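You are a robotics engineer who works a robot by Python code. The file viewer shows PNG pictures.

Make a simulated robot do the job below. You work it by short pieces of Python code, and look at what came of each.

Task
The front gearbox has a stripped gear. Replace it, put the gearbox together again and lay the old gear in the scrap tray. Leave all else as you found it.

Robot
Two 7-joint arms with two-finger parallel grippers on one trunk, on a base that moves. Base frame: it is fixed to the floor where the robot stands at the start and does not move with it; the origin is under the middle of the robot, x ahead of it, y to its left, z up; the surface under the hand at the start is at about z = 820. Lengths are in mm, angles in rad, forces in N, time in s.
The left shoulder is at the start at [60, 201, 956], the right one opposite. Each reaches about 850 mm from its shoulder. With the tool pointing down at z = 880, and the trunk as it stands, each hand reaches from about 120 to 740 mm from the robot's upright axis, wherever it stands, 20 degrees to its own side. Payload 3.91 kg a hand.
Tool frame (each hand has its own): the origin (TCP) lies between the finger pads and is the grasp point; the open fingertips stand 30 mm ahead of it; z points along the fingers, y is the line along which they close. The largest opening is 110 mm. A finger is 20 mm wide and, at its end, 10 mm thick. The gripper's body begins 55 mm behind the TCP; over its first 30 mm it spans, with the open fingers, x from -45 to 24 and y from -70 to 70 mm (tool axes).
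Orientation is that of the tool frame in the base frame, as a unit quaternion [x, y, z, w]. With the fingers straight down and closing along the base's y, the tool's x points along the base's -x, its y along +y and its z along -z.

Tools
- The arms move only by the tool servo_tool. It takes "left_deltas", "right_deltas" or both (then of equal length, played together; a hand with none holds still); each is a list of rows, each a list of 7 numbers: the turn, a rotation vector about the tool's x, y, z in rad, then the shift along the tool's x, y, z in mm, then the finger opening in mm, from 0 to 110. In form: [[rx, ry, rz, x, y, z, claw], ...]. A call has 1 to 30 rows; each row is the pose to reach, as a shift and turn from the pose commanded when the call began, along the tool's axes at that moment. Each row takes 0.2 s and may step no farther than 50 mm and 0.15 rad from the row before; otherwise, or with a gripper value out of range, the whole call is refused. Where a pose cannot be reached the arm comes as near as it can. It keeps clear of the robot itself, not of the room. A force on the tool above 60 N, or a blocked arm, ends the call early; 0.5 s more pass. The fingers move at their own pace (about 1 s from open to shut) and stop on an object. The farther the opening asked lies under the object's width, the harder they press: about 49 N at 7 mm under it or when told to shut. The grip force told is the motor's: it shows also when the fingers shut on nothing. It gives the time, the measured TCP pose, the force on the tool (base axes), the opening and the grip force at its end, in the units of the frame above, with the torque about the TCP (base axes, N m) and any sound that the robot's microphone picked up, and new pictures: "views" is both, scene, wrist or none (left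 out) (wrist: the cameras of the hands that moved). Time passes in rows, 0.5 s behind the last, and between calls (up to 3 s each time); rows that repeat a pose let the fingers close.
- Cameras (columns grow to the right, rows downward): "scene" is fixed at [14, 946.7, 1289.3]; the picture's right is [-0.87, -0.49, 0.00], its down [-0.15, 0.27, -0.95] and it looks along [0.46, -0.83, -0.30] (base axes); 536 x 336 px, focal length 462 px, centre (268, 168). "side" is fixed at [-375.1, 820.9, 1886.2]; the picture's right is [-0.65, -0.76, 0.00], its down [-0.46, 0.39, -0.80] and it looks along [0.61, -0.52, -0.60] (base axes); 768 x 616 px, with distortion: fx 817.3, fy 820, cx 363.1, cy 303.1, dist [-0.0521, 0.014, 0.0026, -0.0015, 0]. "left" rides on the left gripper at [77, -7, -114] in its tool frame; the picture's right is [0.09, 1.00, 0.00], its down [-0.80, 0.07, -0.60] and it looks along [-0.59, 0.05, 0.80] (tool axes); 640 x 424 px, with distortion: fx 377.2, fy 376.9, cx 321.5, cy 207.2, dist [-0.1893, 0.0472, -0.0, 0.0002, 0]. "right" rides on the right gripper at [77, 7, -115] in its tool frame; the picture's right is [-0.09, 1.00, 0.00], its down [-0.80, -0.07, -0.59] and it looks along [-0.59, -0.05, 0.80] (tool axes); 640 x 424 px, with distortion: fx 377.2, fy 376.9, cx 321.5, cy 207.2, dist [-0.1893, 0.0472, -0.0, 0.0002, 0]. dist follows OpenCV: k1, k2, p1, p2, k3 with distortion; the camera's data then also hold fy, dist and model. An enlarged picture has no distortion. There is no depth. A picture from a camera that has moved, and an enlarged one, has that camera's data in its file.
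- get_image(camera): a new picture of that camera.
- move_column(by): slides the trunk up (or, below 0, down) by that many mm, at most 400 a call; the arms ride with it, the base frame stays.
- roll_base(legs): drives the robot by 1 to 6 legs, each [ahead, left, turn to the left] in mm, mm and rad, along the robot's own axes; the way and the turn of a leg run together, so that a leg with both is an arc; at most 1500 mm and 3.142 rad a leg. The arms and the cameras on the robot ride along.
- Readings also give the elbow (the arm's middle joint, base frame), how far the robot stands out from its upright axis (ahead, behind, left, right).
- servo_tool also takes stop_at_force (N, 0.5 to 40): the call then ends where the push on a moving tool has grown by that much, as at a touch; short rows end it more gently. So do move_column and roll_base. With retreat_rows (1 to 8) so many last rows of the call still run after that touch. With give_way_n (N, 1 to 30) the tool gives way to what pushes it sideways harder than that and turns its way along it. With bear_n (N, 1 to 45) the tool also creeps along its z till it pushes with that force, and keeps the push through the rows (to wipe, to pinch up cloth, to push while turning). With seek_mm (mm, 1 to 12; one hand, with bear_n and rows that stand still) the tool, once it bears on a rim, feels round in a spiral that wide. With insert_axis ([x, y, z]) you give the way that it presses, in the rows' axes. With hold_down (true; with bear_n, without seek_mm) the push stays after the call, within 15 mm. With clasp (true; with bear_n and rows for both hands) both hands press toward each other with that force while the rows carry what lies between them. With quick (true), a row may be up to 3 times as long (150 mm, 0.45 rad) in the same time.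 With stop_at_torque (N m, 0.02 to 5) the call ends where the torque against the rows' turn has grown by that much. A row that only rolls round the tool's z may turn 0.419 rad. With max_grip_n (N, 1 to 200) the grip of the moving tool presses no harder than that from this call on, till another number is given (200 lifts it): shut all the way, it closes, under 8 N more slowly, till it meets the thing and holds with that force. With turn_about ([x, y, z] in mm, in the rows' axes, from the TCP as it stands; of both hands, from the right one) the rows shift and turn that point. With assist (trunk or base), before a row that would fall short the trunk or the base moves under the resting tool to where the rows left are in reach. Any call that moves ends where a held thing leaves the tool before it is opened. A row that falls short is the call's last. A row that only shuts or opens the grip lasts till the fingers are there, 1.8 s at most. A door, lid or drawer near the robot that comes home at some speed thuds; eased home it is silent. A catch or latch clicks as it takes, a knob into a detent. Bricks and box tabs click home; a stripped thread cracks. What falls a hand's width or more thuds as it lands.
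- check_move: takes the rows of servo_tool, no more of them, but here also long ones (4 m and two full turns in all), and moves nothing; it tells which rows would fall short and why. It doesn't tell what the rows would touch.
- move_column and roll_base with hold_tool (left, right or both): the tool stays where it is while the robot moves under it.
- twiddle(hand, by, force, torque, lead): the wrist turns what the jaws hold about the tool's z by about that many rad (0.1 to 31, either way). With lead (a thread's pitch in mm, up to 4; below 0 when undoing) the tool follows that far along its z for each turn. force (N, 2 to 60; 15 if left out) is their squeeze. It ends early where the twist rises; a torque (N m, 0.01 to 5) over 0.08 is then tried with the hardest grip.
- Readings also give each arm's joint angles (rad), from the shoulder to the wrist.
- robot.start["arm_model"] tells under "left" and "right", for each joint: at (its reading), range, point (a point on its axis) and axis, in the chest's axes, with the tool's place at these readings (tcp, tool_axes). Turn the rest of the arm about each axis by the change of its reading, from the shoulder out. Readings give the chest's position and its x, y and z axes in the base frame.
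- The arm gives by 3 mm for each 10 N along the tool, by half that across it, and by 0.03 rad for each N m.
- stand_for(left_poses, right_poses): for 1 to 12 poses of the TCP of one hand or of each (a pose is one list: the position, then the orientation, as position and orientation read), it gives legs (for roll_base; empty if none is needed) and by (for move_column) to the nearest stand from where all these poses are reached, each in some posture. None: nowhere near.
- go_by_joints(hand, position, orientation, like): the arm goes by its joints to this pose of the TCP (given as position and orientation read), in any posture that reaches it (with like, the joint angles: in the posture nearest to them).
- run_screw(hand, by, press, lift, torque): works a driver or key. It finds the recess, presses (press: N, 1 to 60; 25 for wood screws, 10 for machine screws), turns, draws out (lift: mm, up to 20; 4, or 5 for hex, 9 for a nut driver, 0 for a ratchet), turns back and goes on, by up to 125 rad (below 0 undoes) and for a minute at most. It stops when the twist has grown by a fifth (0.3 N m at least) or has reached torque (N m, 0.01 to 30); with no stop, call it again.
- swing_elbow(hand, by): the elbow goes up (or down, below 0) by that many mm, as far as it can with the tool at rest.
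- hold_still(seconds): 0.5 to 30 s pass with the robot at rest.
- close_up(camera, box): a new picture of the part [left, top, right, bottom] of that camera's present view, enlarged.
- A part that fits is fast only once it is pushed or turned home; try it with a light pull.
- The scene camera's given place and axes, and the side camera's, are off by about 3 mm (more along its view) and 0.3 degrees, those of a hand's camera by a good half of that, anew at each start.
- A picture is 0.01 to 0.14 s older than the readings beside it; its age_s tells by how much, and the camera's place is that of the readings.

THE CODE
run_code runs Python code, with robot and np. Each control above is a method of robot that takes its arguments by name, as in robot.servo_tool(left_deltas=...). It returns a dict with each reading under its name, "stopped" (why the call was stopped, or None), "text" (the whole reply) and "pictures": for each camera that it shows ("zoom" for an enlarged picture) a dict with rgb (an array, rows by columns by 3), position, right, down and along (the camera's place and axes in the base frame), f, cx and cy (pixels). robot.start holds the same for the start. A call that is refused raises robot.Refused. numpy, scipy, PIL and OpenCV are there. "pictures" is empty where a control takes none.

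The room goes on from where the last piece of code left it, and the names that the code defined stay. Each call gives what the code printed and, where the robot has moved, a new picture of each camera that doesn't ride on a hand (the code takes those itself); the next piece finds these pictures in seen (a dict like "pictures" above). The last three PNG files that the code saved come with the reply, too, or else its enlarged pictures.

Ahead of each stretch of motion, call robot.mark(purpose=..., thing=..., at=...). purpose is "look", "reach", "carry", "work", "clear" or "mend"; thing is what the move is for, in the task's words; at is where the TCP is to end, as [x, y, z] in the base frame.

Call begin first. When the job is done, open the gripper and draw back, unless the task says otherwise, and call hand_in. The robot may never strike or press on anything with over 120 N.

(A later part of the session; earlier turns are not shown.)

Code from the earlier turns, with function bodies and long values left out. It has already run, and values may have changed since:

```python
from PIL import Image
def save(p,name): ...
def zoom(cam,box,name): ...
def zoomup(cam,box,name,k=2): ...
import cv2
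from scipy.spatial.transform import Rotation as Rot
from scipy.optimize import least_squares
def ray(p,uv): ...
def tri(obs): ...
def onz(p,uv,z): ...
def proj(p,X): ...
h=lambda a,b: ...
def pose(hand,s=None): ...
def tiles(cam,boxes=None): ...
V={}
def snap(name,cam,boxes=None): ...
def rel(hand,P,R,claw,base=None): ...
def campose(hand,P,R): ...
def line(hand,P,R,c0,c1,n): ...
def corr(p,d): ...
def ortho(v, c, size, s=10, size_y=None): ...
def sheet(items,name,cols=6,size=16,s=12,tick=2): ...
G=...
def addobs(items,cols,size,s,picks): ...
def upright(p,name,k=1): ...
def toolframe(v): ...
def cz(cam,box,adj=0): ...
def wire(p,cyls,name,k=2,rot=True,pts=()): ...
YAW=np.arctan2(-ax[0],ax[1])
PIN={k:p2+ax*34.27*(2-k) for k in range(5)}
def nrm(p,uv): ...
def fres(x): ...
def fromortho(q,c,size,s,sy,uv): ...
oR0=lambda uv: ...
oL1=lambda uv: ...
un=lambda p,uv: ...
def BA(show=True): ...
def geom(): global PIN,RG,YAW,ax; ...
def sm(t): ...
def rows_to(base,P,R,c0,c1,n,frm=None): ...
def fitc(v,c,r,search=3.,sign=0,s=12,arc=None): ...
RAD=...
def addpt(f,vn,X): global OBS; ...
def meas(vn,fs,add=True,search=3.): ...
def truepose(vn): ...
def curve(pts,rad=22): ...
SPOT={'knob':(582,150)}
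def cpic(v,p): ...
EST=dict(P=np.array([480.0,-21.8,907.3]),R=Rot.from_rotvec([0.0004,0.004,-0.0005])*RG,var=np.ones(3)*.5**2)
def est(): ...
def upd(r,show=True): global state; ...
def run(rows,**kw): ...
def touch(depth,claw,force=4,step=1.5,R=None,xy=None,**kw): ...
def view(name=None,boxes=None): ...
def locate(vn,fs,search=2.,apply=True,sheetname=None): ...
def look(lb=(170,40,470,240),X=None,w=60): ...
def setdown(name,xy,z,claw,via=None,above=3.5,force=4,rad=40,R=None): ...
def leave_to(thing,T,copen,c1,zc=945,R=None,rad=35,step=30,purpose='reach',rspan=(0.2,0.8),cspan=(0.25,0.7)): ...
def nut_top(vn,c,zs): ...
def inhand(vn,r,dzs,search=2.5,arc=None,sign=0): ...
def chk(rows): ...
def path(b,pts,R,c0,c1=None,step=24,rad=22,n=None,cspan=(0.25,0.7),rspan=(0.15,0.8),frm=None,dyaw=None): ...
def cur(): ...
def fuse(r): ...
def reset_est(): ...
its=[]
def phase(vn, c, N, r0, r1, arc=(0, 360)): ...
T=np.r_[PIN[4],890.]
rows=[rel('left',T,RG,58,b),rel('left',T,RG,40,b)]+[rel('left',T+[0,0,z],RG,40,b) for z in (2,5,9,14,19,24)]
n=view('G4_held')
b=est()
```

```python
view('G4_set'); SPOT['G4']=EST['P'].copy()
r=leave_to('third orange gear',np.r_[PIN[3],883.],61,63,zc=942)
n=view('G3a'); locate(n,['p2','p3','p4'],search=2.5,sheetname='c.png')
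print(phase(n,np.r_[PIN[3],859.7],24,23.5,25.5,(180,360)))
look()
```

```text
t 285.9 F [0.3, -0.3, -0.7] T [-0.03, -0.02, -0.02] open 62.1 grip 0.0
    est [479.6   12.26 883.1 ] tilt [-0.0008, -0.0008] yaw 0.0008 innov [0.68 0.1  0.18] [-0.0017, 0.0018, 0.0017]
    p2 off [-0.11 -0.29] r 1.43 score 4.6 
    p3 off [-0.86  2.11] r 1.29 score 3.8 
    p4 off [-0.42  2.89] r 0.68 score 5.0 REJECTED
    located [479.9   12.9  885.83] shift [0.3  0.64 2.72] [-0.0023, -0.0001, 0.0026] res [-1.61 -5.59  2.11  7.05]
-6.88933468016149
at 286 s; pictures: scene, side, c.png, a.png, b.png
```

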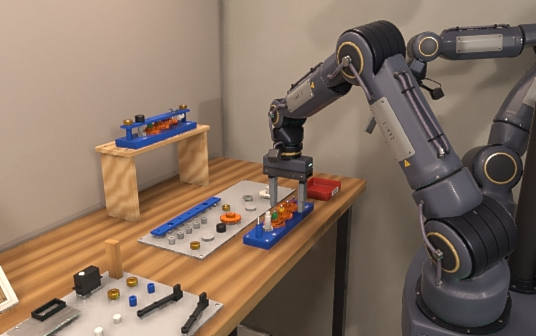

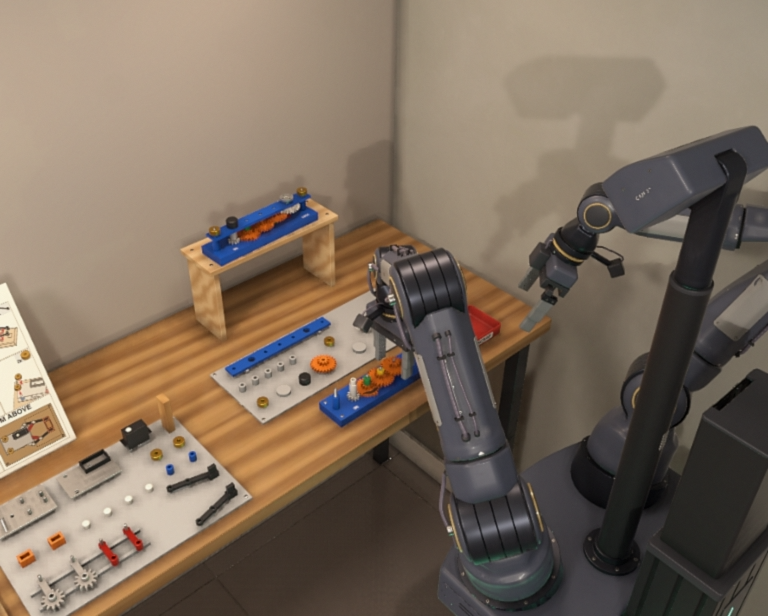

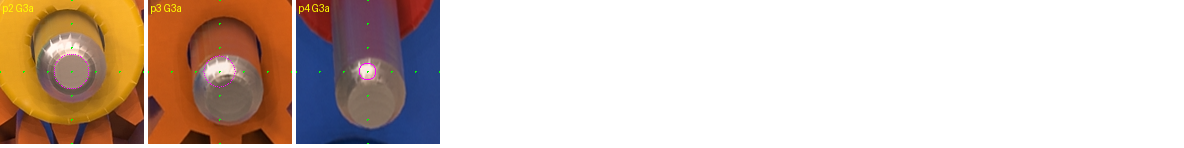

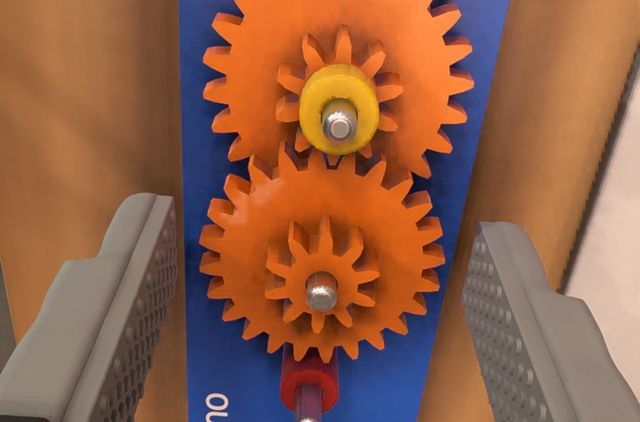

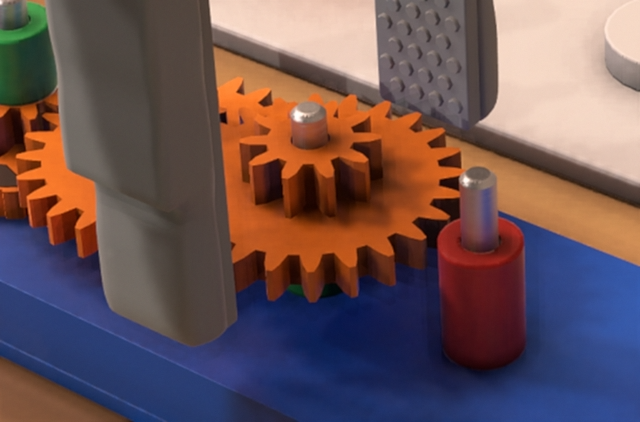

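```python
for k in range(5):
    G['p%d'%k]=tuple(np.r_[PIN[k],872.7]); RAD['p%d'%k]=(2.95,0)
def featfit(v,f,search):
    arc=None
    if f[0]=='p' and f[1].isdigit():
        d=np.array(G[f])-cpic(v,v['full'])['position']; a=np.degrees(np.arctan2(d[1],d[0])); arc=(a-105,a+105)
    return fitc(v,G[f],RAD[f][0],search,RAD[f][1],arc=arc)
def locate(vn,fs,search=2.,apply=True,sheetname=None):
    v=V[vn]; its=[];ob=[]
    for f in fs:
        X,rr,sc=featfit(v,f,search); q=cpic(v,v['full']); d=X-q['position']
        ok=sc>1.8 and abs(rr-RAD[f][0])<.2
        print('   ',f,'off',(X-G[f])[:2],'r %.2f score %.1f'%(rr,sc),'' if ok else 'REJECTED'); its.append((f,vn,X,[rr]))
        if ok: ob.append((np.array(G[f]),np.array([d@q['right'],d@q['down']])/(d@q['along'])))
    if sheetname: sheet(its,sheetname,cols=8,size=12,s=12)
    P0,R0_=v['tp']; sd=np.maximum(np.sqrt(EST['var']),.7)
    def res(x):
        q=cpic(dict(tp=(P0+x[:3],Rot.from_rotvec(x[3:])*R0_)),{}); r=[]
        for X,xy in ob:
            d=X-q['position']; r+=list((np.array([d@q['right'],d@q['down']])/(d@q['along'])-xy)/.0009)
        return np.r_[r,x[:3]/sd,x[3:]/.002]
    s_=least_squares(res,np.zeros(6),x_scale=[1,1,1,.01,.01,.01]); tp=(P0+s_.x[:3],Rot.from_rotvec(s_.x[3:])*R0_)
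    good=len(ob)>0 and np.abs(s_.fun).max()<3
    print('    located' if good else '    NOT APPLIED',tp[0],'shift',s_.x[:3],np.round(s_.x[3:],4).tolist(),'res',s_.fun[:-6])
    if apply and good:
        v['tp']=tp; EST['P'],EST['R']=tp[0].copy(),tp[1]; EST['var']=np.diag(np.linalg.inv(s_.jac.T@s_.jac))[:3].copy()
    return good
EST['P']=np.array([479.6,12.26,883.1]);EST['R']=Rot.from_rotvec([-.0008,.0008,.0008])*RG;EST['var']=np.ones(3)*.6**2;V['G3a']['tp']=est()
ok=locate('G3a',['p2','p3','p4'],search=2,sheetname='c.png')
print(phase('G3a',np.r_[PIN[3],859.7],24,23.5,25.5,(180,360)))
assert ok
b=est(); T=np.r_[PIN[3],883.]
robot.mark(purpose='carry',thing='third orange gear (lift it off its pin)',at=(T+[0,0,30]).tolist())
rows=[rel('left',T,RG,58,b),rel('left',T,RG,40,b)]+[rel('left',T+[0,0,z],RG,40,b) for z in (2,5,9,14,19,24,29)]
r=run(rows,stop_at_force=12)
n=view('G3_held'); locate(n,['p1','p2'],search=2); inhand(n,3.2,[15.3])
look(w=80,X=np.r_[PIN[3],872])
```

```text
p2 off [-0.07 -0.44] r 2.97 score 4.3 
    p3 off [-0.09 -0.35] r 2.98 score 4.5 
    p4 off [-0.11 -0.23] r 2.99 score 5.0 
    located [479.67  12.75 883.31] shift [0.07 0.49 0.21] [-0.0003, -0.0, 0.0001] res [-0.03 -0.27  0.   -0.01  0.07  0.29]
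7.210924093496071
t 288.5 F [0.0, 0.1, -0.3] T [0.04, 0.0, -0.02] open 50.3 grip 28.6
    est [479.32  12.04 912.  ] tilt [-0.0023, 0.0005] yaw 0.0007 innov [-0.1  -1.3   0.01] [0.001, 0.0051, 0.0015]
    p1 off [ 4.24 -4.96] r 0.33 score 3.3 REJECTED
    p2 off [ 0.3  -0.22] r 3.01 score 4.1 
    located [479.05  12.23 911.93] shift [-0.28  0.2  -0.07] [0.0, 0.0001, 0.0001] res [-0.07 -0.06]
   dz 15.3 tool xy [0.55 0.07] r 3.25 sc 5.5
at 288 s; pictures: scene, side, c.png, a.png, b.png
```

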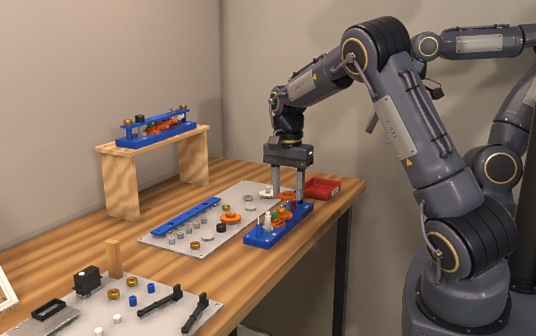

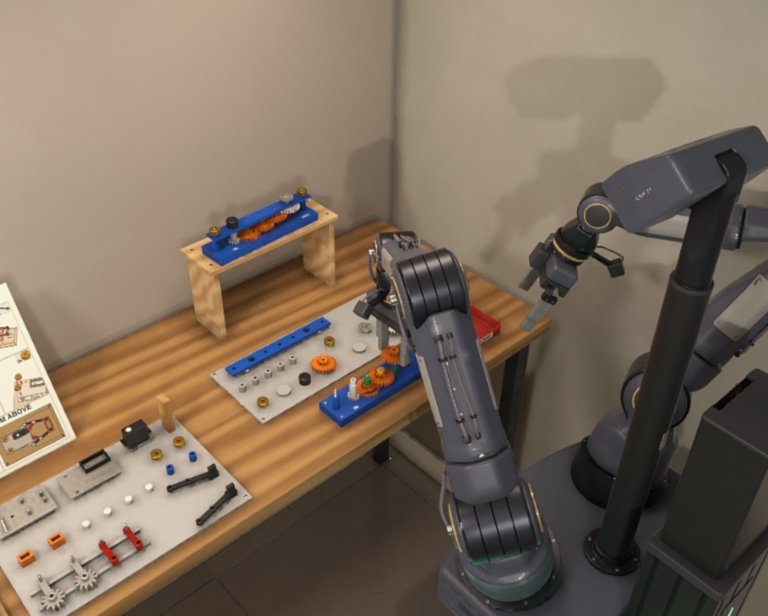

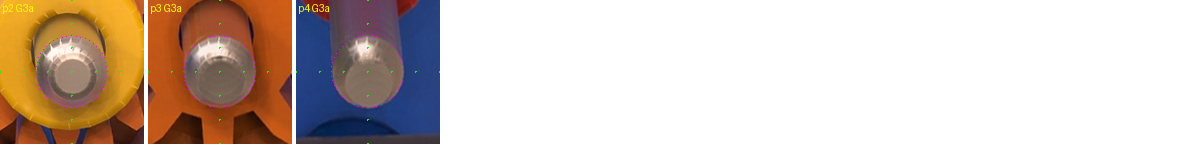

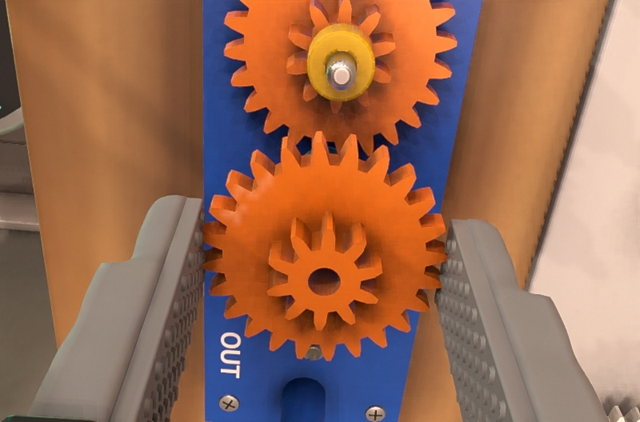

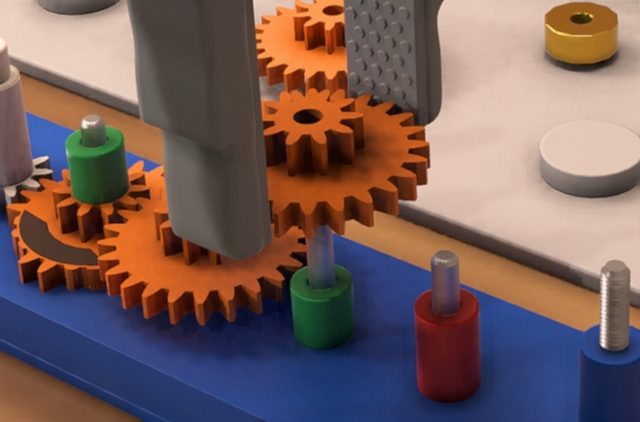

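```python
b=est()
r=setdown('third orange gear',(586.6,8.6),863.2,40,via=[b[0]+[0,0,8],(586.6,8.6,918)],rad=[7,40])
look(w=80)
```

```text
t 291.0 F [0.2, 0.8, 0.5] T [0.02, -0.02, -0.01] open 50.3 grip 28.3
    est [586.87   8.41 867.17] tilt [0.0017, -0.0008] yaw 0.0007 innov [ 1.01 -0.64  0.81] [-0.0019, -0.0037, 0.0015]
t 292.5 F [0.2, -0.2, 0.1] T [-0.03, 0.0, -0.01] open 50.3 grip 28.5
    STOP stopped in row 5 (left hand): the force on the tool changed by as much as was asked; the commanded pose now lies on the row's line, as far along as the tool got
    est [587.     8.47 864.16] tilt [0.0027, -0.0017] yaw 0.0008 innov [0.53 0.25 4.51] [-0.0019, -0.0023, 0.0003]
at 293 s; pictures: scene, side, a.png, b.png
```

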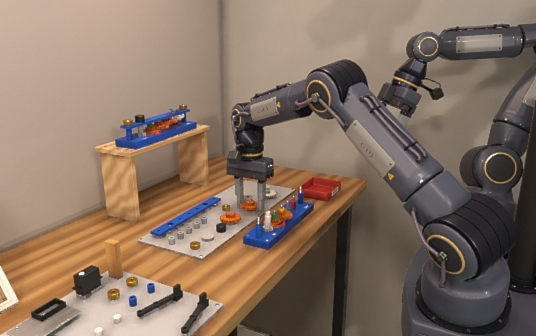

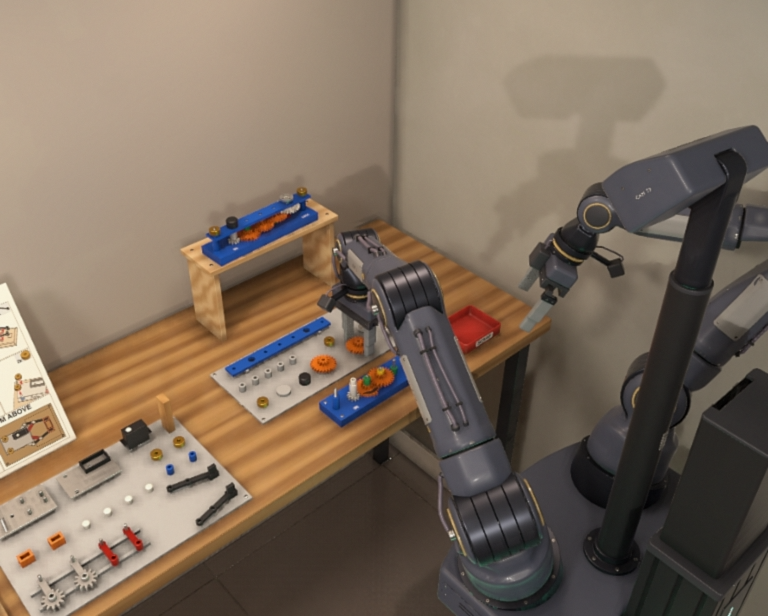

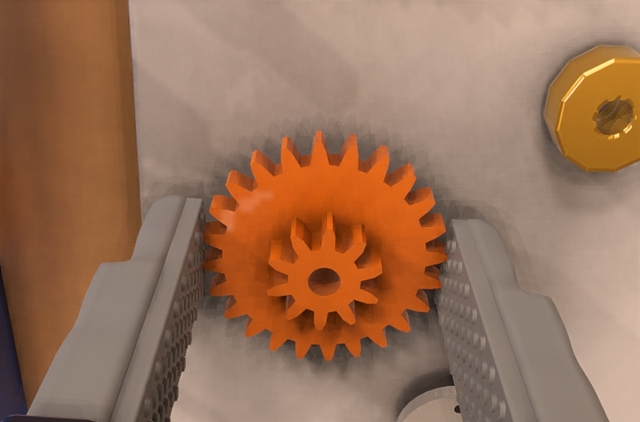

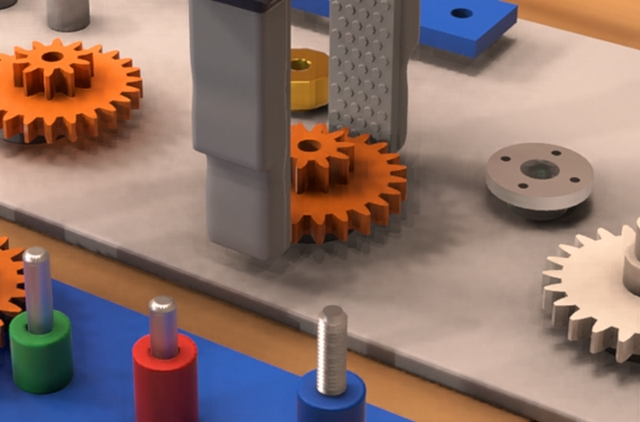

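```python
view('G3_set'); SPOT['G3']=EST['P'].copy()
r=leave_to('second orange gear',np.r_[PIN[2],876.],61,63,zc=935)
n=view('G2a'); ok=locate(n,['p1','p2','p3'],search=2.5,sheetname='c.png')
print(phase(n,np.r_[PIN[2],852.7],24,23.5,25.5,(180,360)))
look()
```

```text
t 296.0 F [0.4, 0.6, -0.1] T [-0.03, 0.0, -0.02] open 63.4 grip 0.0
    est [478.3   46.09 875.52] tilt [-0.0022, 0.0002] yaw 0.0008 innov [-0.95 -0.96 -0.85] [0.0005, 0.0049, 0.0018]
    p1 off [0.34 0.03] r 2.98 score 5.1 
    p2 off [ 0.38 -0.02] r 2.99 score 4.5 
    p3 off [0.25 3.93] r 2.65 score 3.5 REJECTED
    located [477.96  46.04 875.44] shift [-0.35 -0.05 -0.08] [0.0, 0.0, -0.0001] res [ 0.08  0.07 -0.18 -0.1 ]
7.299412604007116
at 296 s; pictures: scene, side, c.png, a.png, b.png
```

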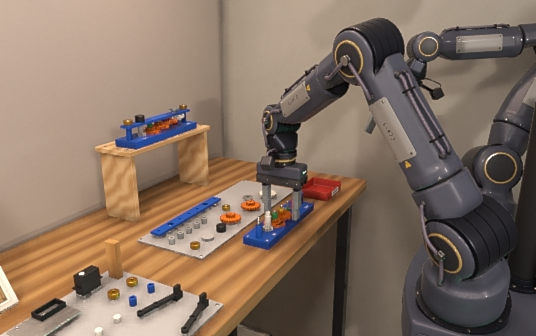

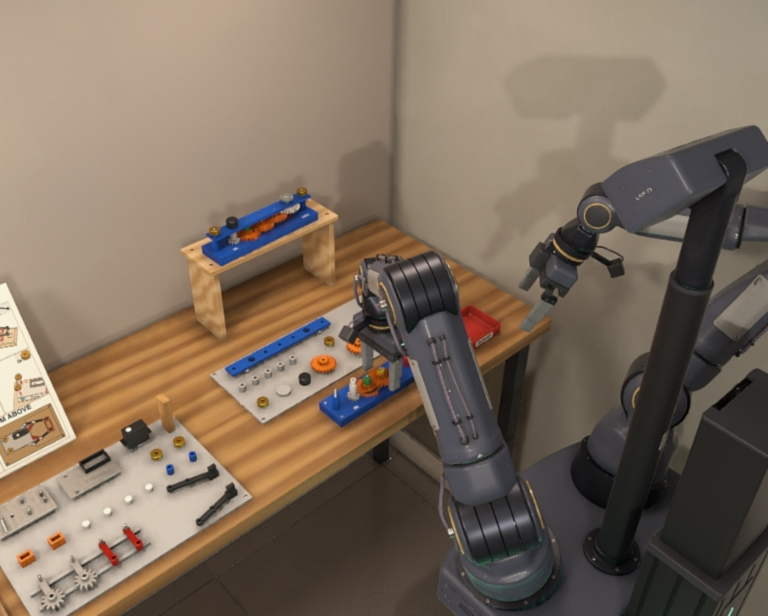

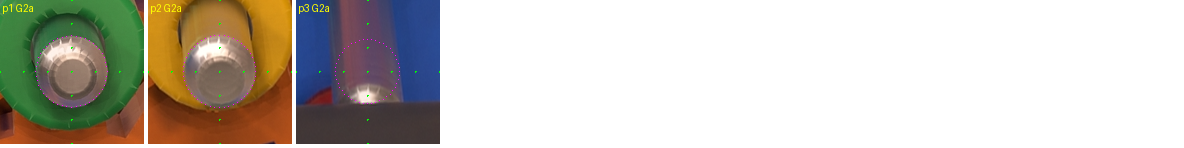

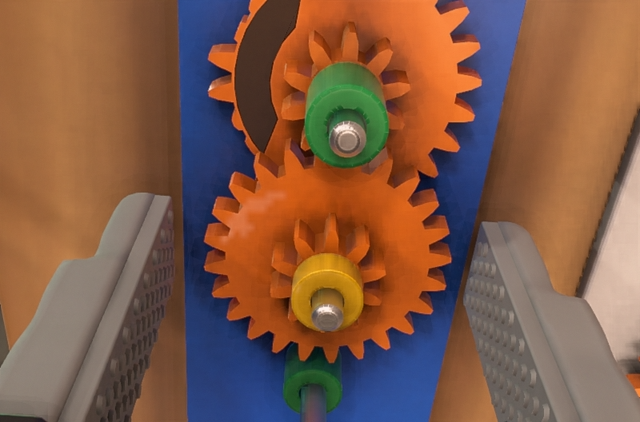

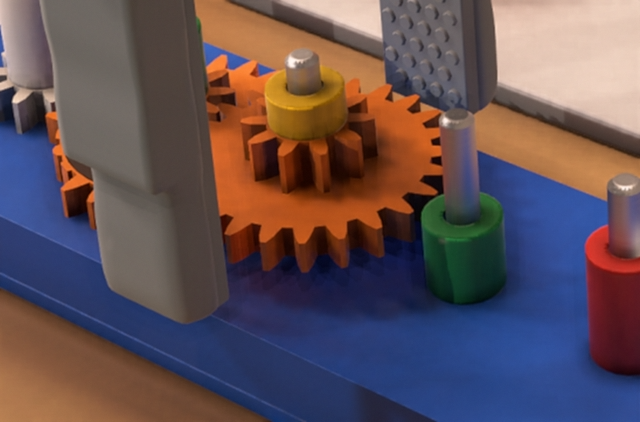

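```python
b=est(); T=np.r_[PIN[2],876.]
robot.mark(purpose='carry',thing='second orange gear with its spacer (lift it off its pin)',at=(T+[0,0,36]).tolist())
rows=[rel('left',T,RG,58,b),rel('left',T,RG,40,b)]+[rel('left',T+[0,0,z],RG,40,b) for z in (2,5,9,14,19,24,29,33,36)]
r=run(rows,stop_at_force=12)
n=view('G2_held'); locate(n,['p1'],search=2); inhand(n,3.25,[8.3]); inhand(n,7,[8.3],arc=(170,370))
look(w=80,X=np.r_[PIN[2],875])
```

```text
t 299.2 F [-0.3, 0.4, 0.2] T [-0.02, 0.03, 0.03] open 50.2 grip 28.1
    est [478.68  46.51 912.5 ] tilt [0.001, 0.0015] yaw -0.0002 innov [0.55 0.5  1.38] [0.0032, -0.0022, -0.0004]
    p1 off [-0.39 -0.1 ] r 2.98 score 5.2 
    located [479.05  46.6  912.49] shift [ 0.37  0.09 -0.01] [0.0, -0.0001, -0.0001] res [ 0.1  -0.01]
   dz 8.3 tool xy [-0.56 -0.  ] r 3.21 sc 5.2
   dz 8.3 tool xy [-0.65  0.01] r 6.94 sc 5.5
at 299 s; pictures: scene, side, a.png, b.png
```

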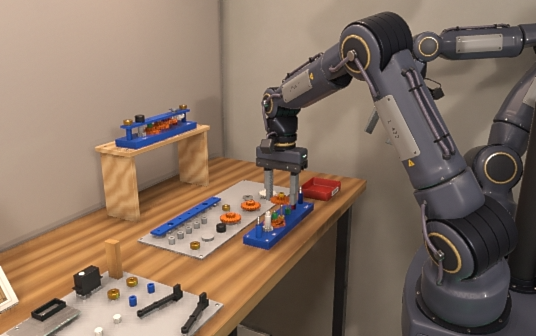

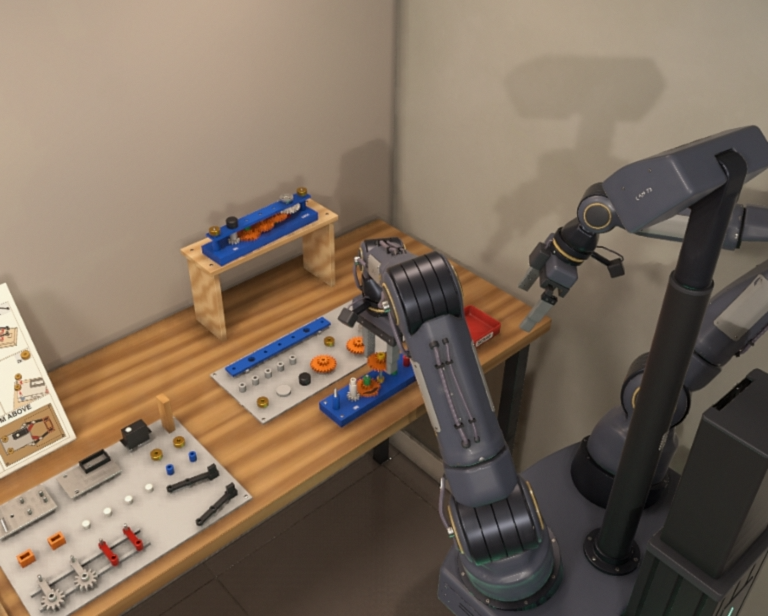

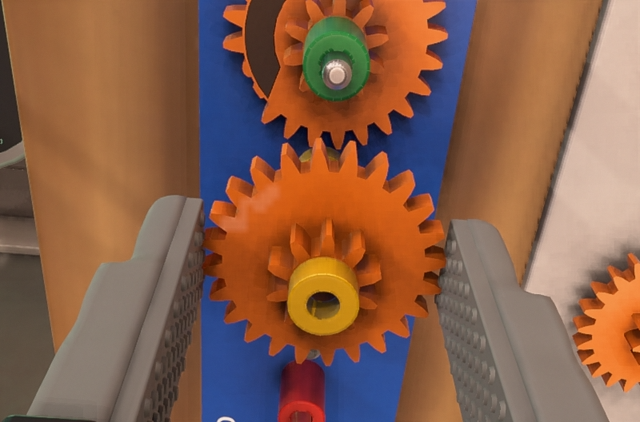

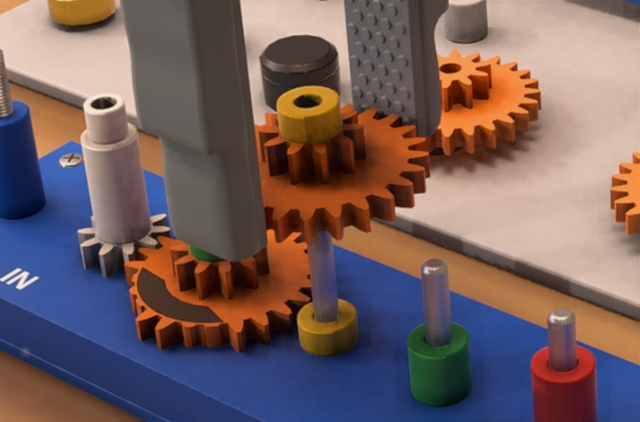

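```python
b=est()
robot.mark(purpose='carry',thing='second orange gear with its spacer (to the mat)',at=[584,200.5,863.3])
run(path(b,[b[0]+[0,0,14],(584,200.5,924),(584,200.5,866.8)],RG,40,rad=[13,42],step=20))
touch(7,40,force=3.5,step=1.2)
n=view('G2_set'); SPOT['G2']=EST['P'].copy(); inhand(n,3.25,[8.3])
look(w=80)
```

```text
t 303.3 F [-0.5, -0.7, -0.8] T [0.02, 0.04, 0.01] open 50.2 grip 28.0
    est [584.22 200.53 866.26] tilt [0.0004, 0.001] yaw -0.0001 innov [ 0.55  0.07 -0.86] [0.0022, -0.0009, -0.0001]
t 304.8 F [0.8, -1.0, -1.5] T [0.01, -0.03, 0.04] open 50.2 grip 28.0
    STOP stopped in row 5 (left hand): the force on the tool changed by as much as was asked; the commanded pose now lies on the row's line, as far along as the tool got
    est [584.24 200.93 864.27] tilt [0.0006, 0.0012] yaw -0.0002 innov [0.05 1.27 5.03] [0.0006, -0.0003, -0.0002]
   dz 8.3 tool xy [-0.52  0.  ] r 3.18 sc 4.3
at 305 s; pictures: scene, side, a.png, b.png
```

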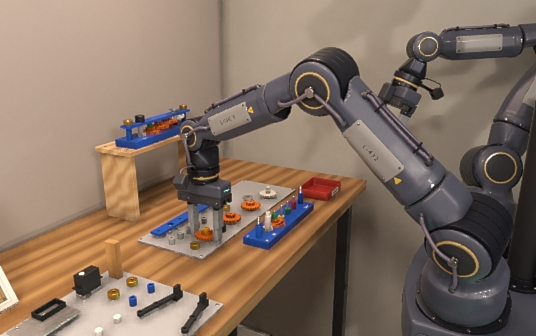

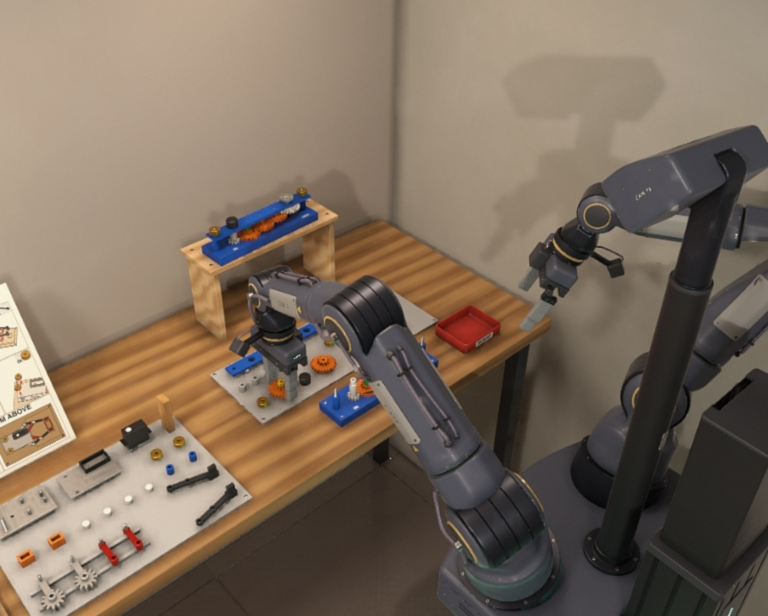

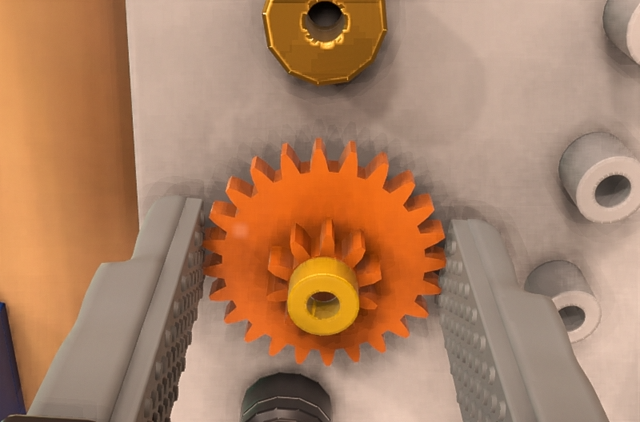

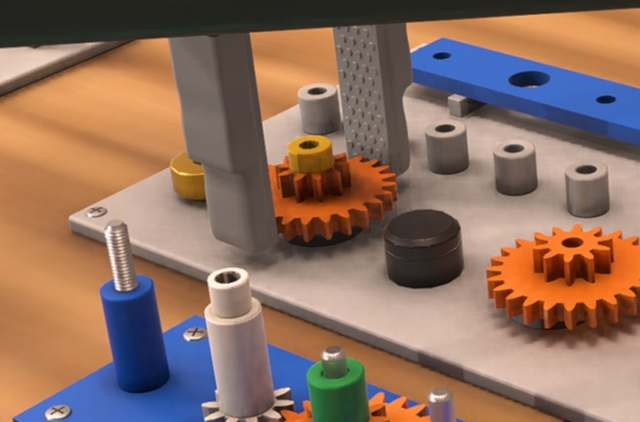

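```python
r=leave_to('green spacer on the stripped gear',np.r_[PIN[1],887.],60,27,zc=940,cspan=(0.3,0.75))
n=view('SPa'); ok=locate(n,['S0','p1','p2'],search=2.5,sheetname='c.png')
look()
```

```text
t 308.8 F [0.5, 0.2, 0.7] T [-0.01, -0.01, 0.03] open 27.2 grip 0.1
    est [477.58  80.55 886.45] tilt [0.0004, -0.0] yaw 0.0005 innov [-0.81 -0.19 -0.93] [-0.0001, -0.0009, 0.0011]
    S0 off [0.01 0.54] r 3.19 score 6.3 
    p1 off [0.22 0.71] r 2.96 score 5.7 
    p2 off [0.17 1.  ] r 3.00 score 5.6 
    located [477.41  80.22 887.1 ] shift [-0.16 -0.32  0.65] [-0.0004, 0.0003, -0.001] res [ 0.68 -0.07 -0.71 -0.12 -0.21  0.44]
at 309 s; pictures: scene, side, c.png, a.png, b.png
```

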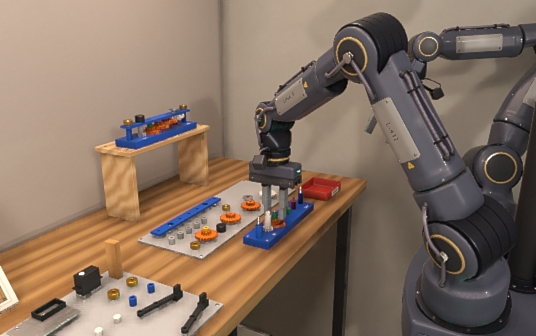

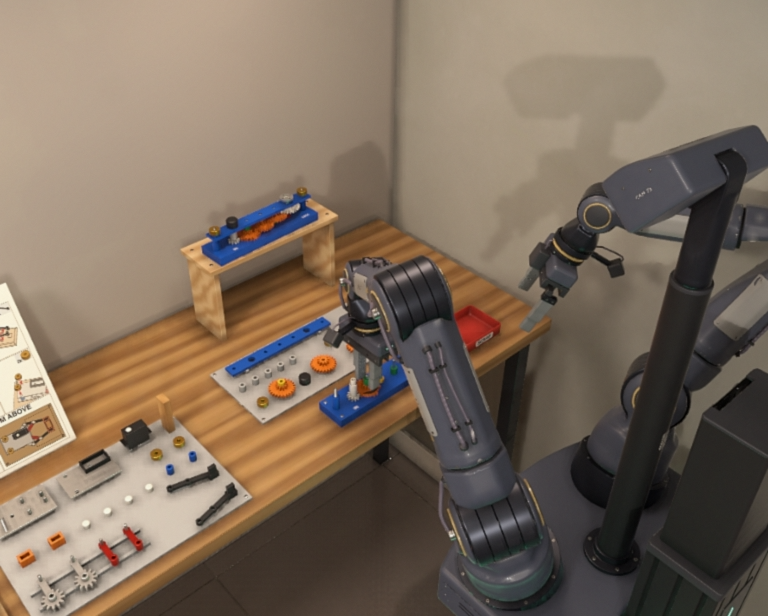

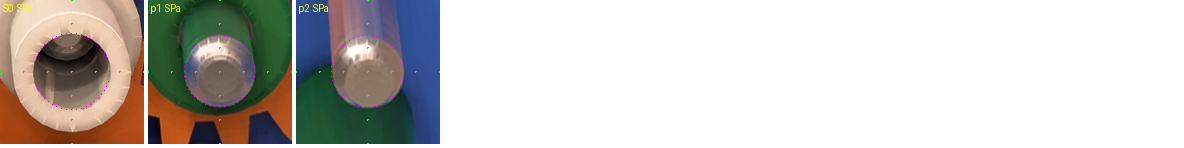

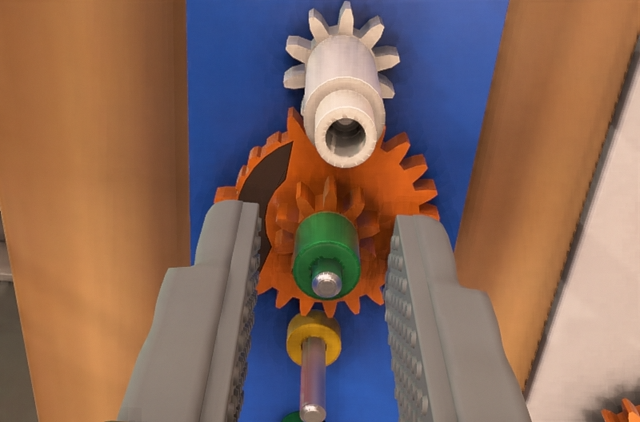

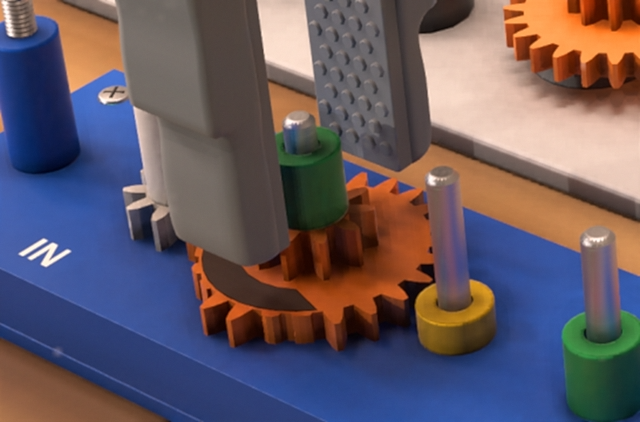

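```python
b=est(); T=np.r_[PIN[1],887.]
robot.mark(purpose='carry',thing='green spacer (onto the new gear)',at=[588.4,98,882])
rows=[rel('left',T,RG,20,b),rel('left',T,RG,4,b)]+[rel('left',T+[0,0,z],RG,4,b) for z in (2,5,9,14,19,24)]
r=run(rows,stop_at_force=12,max_grip_n=20)
assert r['stopped'] is None and 11<r['left_opening']<15
b=est()
run(path(b,[b[0]+[0,0,12],(588.4,98,923),(588.4,98,906)],RG,4,rad=[11,16],step=26))
n=view('SP_held'); inhand(n,3.25,[19.3]); inhand(n,7,[19.3],arc=(170,370))
X,rr,sc=fitc(V[n],G['newgear'],3.25,2.5,0); print(X,rr,sc)
Image.fromarray(ortho(V[n],G['newgear'],70,10)).save('c.png')
look(w=70,X=np.array([588,98,860]))
```

```text
t 311.6 F [-0.2, -0.2, 0.7] T [-0.03, 0.01, 0.01] open 13.0 grip 19.4
    est [477.92  80.65 911.16] tilt [0.0015, -0.001] yaw 0.0007 innov [-0.12  0.12  0.54] [-0.0023, -0.0033, 0.0015]
t 313.7 F [0.4, -0.4, -1.2] T [0.0, 0.0, 0.02] open 13.0 grip 19.3
    est [588.67  97.8  905.9 ] tilt [0.0023, -0.0012] yaw 0.0004 innov [ 1.03 -0.66 -0.28] [-0.0026, -0.0051, 0.0009]
   dz 19.3 tool xy [0.17 0.05] r 3.26 sc 2.5
   dz 19.3 tool xy [0.03 0.05] r 6.76 sc 6.2
[588.33  98.13 848.37] 3.235038203155529 4.8725041263349915
at 314 s; pictures: scene, side, c.png, a.png, b.png
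```

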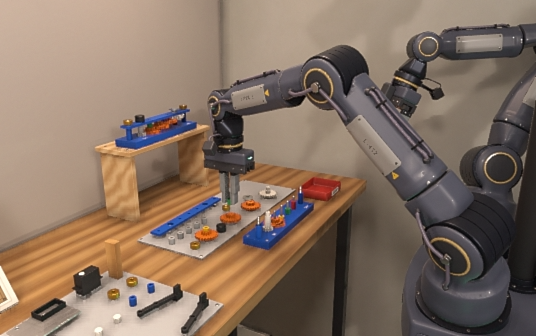

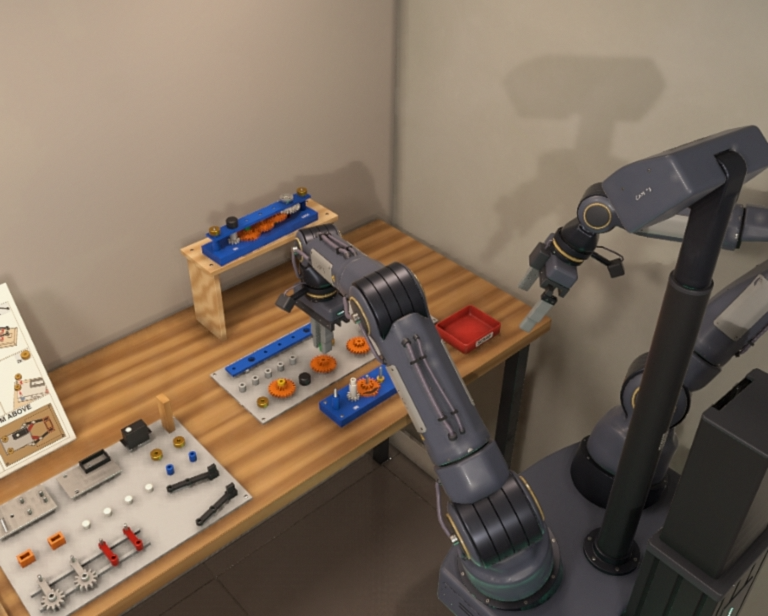

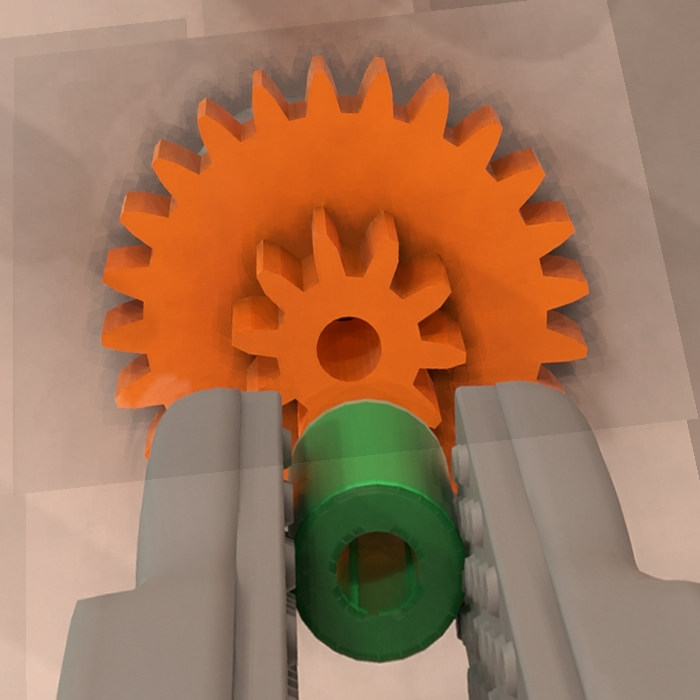

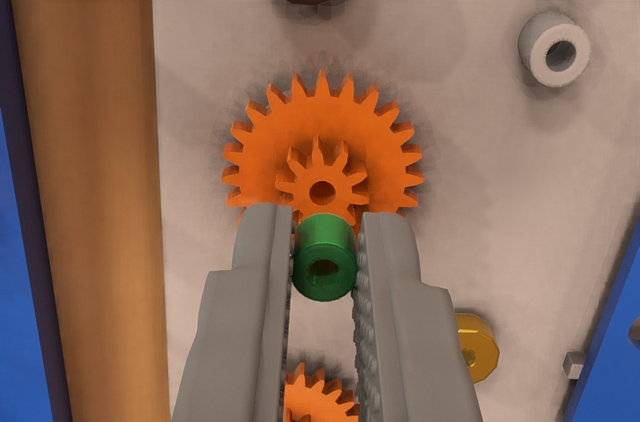

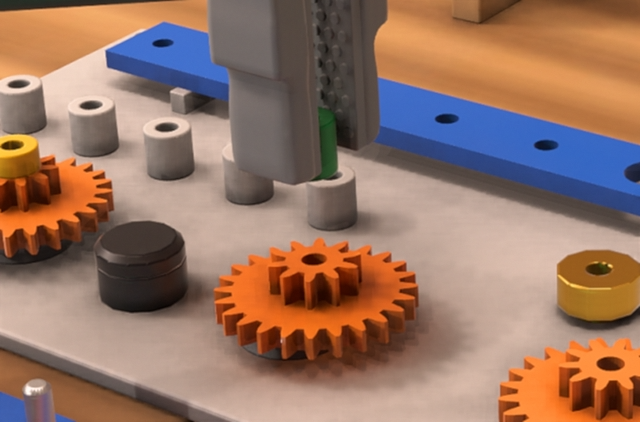

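```python
ph_w=phase('SP_held',np.r_[588.33,98.13,840.4],24,23.5,25.2,(0,180)); print('wheel phase',ph_w)
b=est(); xy=np.array([588.28,98.03])
run(path(b,[np.r_[xy,885]],RG,4,n=4))
touch(7,4,force=3,step=1.2)
n=view('SP_set')
P=EST['P']; 
for z in (848.4,): Image.fromarray(ortho(V[n],(588.3,98.1,z),60,12)).save('c.png')
look(lb=(250,110,400,230),w=50,X=np.array([588,98,855]))
```

```text
wheel phase 5.419507353357665
t 314.8 F [0.4, -0.1, 0.4] T [0.01, 0.02, 0.0] open 13.0 grip 19.2
    est [588.22  97.88 884.71] tilt [0.0008, -0.0009] yaw 0.0008 innov [-0.24 -0.57 -0.99] [-0.002, -0.0018, 0.0017]
t 316.3 F [0.2, -0.3, 0.5] T [-0.02, 0.0, -0.03] open 13.0 grip 18.9
    STOP stopped in row 5 (left hand): the force on the tool changed by as much as was asked; the commanded pose now lies on the row's line, as far along as the tool got
    est [588.06  98.04 882.  ] tilt [0.0013, -0.0014] yaw 0.0014 innov [-0.74  0.67  4.32] [-0.0012, -0.0011, 0.0014]
at 316 s; pictures: scene, side, c.png, a.png, b.png
```

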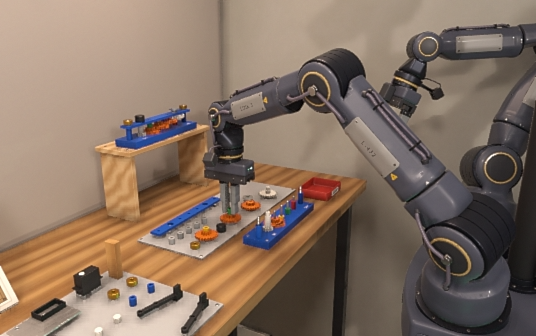

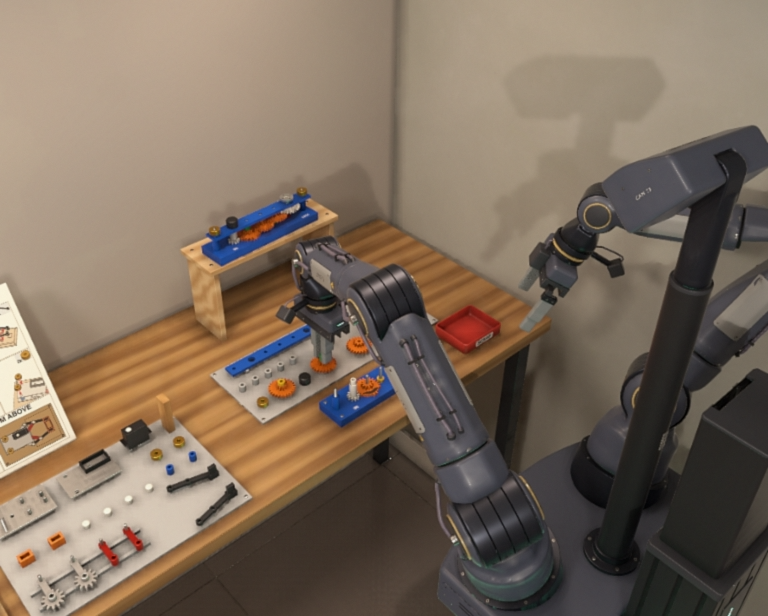

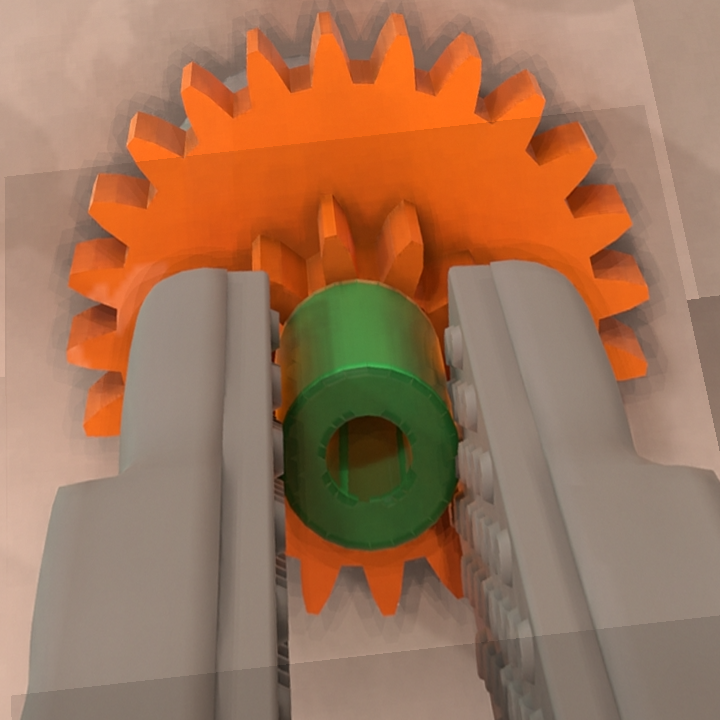

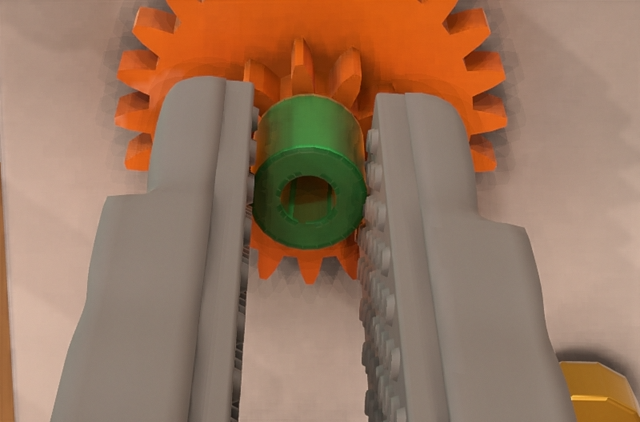

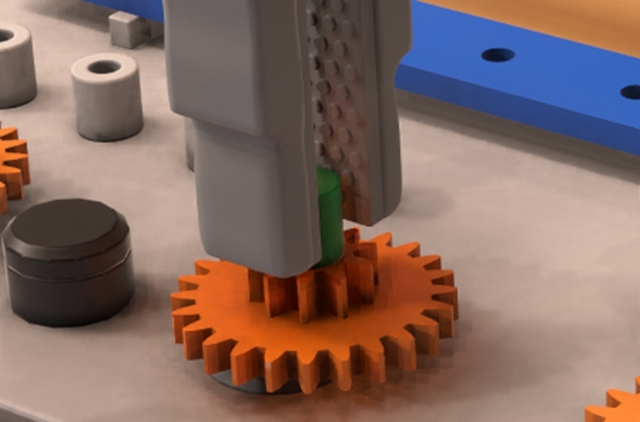

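```python
r=leave_to('stripped gear',np.r_[PIN[1],877.3],24,35,zc=935)
n=view('G1a'); ok=locate(n,['S0','p1','p2'],search=2.5,sheetname='c.png')
look()
b=est()
print(robot.check_move(left_deltas=[rel('left',p,RG,12,b) for p in [np.r_[PIN[1],935],(484,-100,935),(484,-190,930),(484,-190,862)]])['text'])
qq=cpic(V['R1'],V['R1']['full'])
for uv in [(124,12),(230,60),(195,124),(96,88)]: print(onz(qq,uv,845),onz(qq,uv,850))
```

```text
t 319.3 F [0.3, 0.1, 0.2] T [-0.01, 0.0, -0.01] open 35.2 grip 0.0
    est [478.15  80.77 877.48] tilt [-0.0021, 0.0007] yaw -0.0020 innov [0.64 0.42 0.31] [0.0016, 0.0046, -0.0045]
    S0 off [-0.69  0.33] r 3.17 score 6.1 
    p1 off [-0.4   0.56] r 2.97 score 4.4 
    p2 off [-0.48  2.8 ] r 2.99 score 3.0 
    NOT APPLIED [478.52  81.47 880.2 ] shift [0.37 0.7  2.73] [-0.0028, 0.0004, -0.0017] res [ 1.03  0.04 -0.6  -3.56 -0.67  4.34]
every row is in reach
[ 425.8  -247.21  845.  ] [ 421.79 -246.84  850.  ]
[ 425.13 -152.39  845.  ] [ 421.12 -153.8   850.  ]
[ 522.72 -145.78  845.  ] [ 516.9  -147.31  850.  ]
[ 524.59 -250.19  845.  ] [ 518.74 -249.77  850.  ]
at 319 s; pictures: scene, side, c.png, a.png, b.png
```

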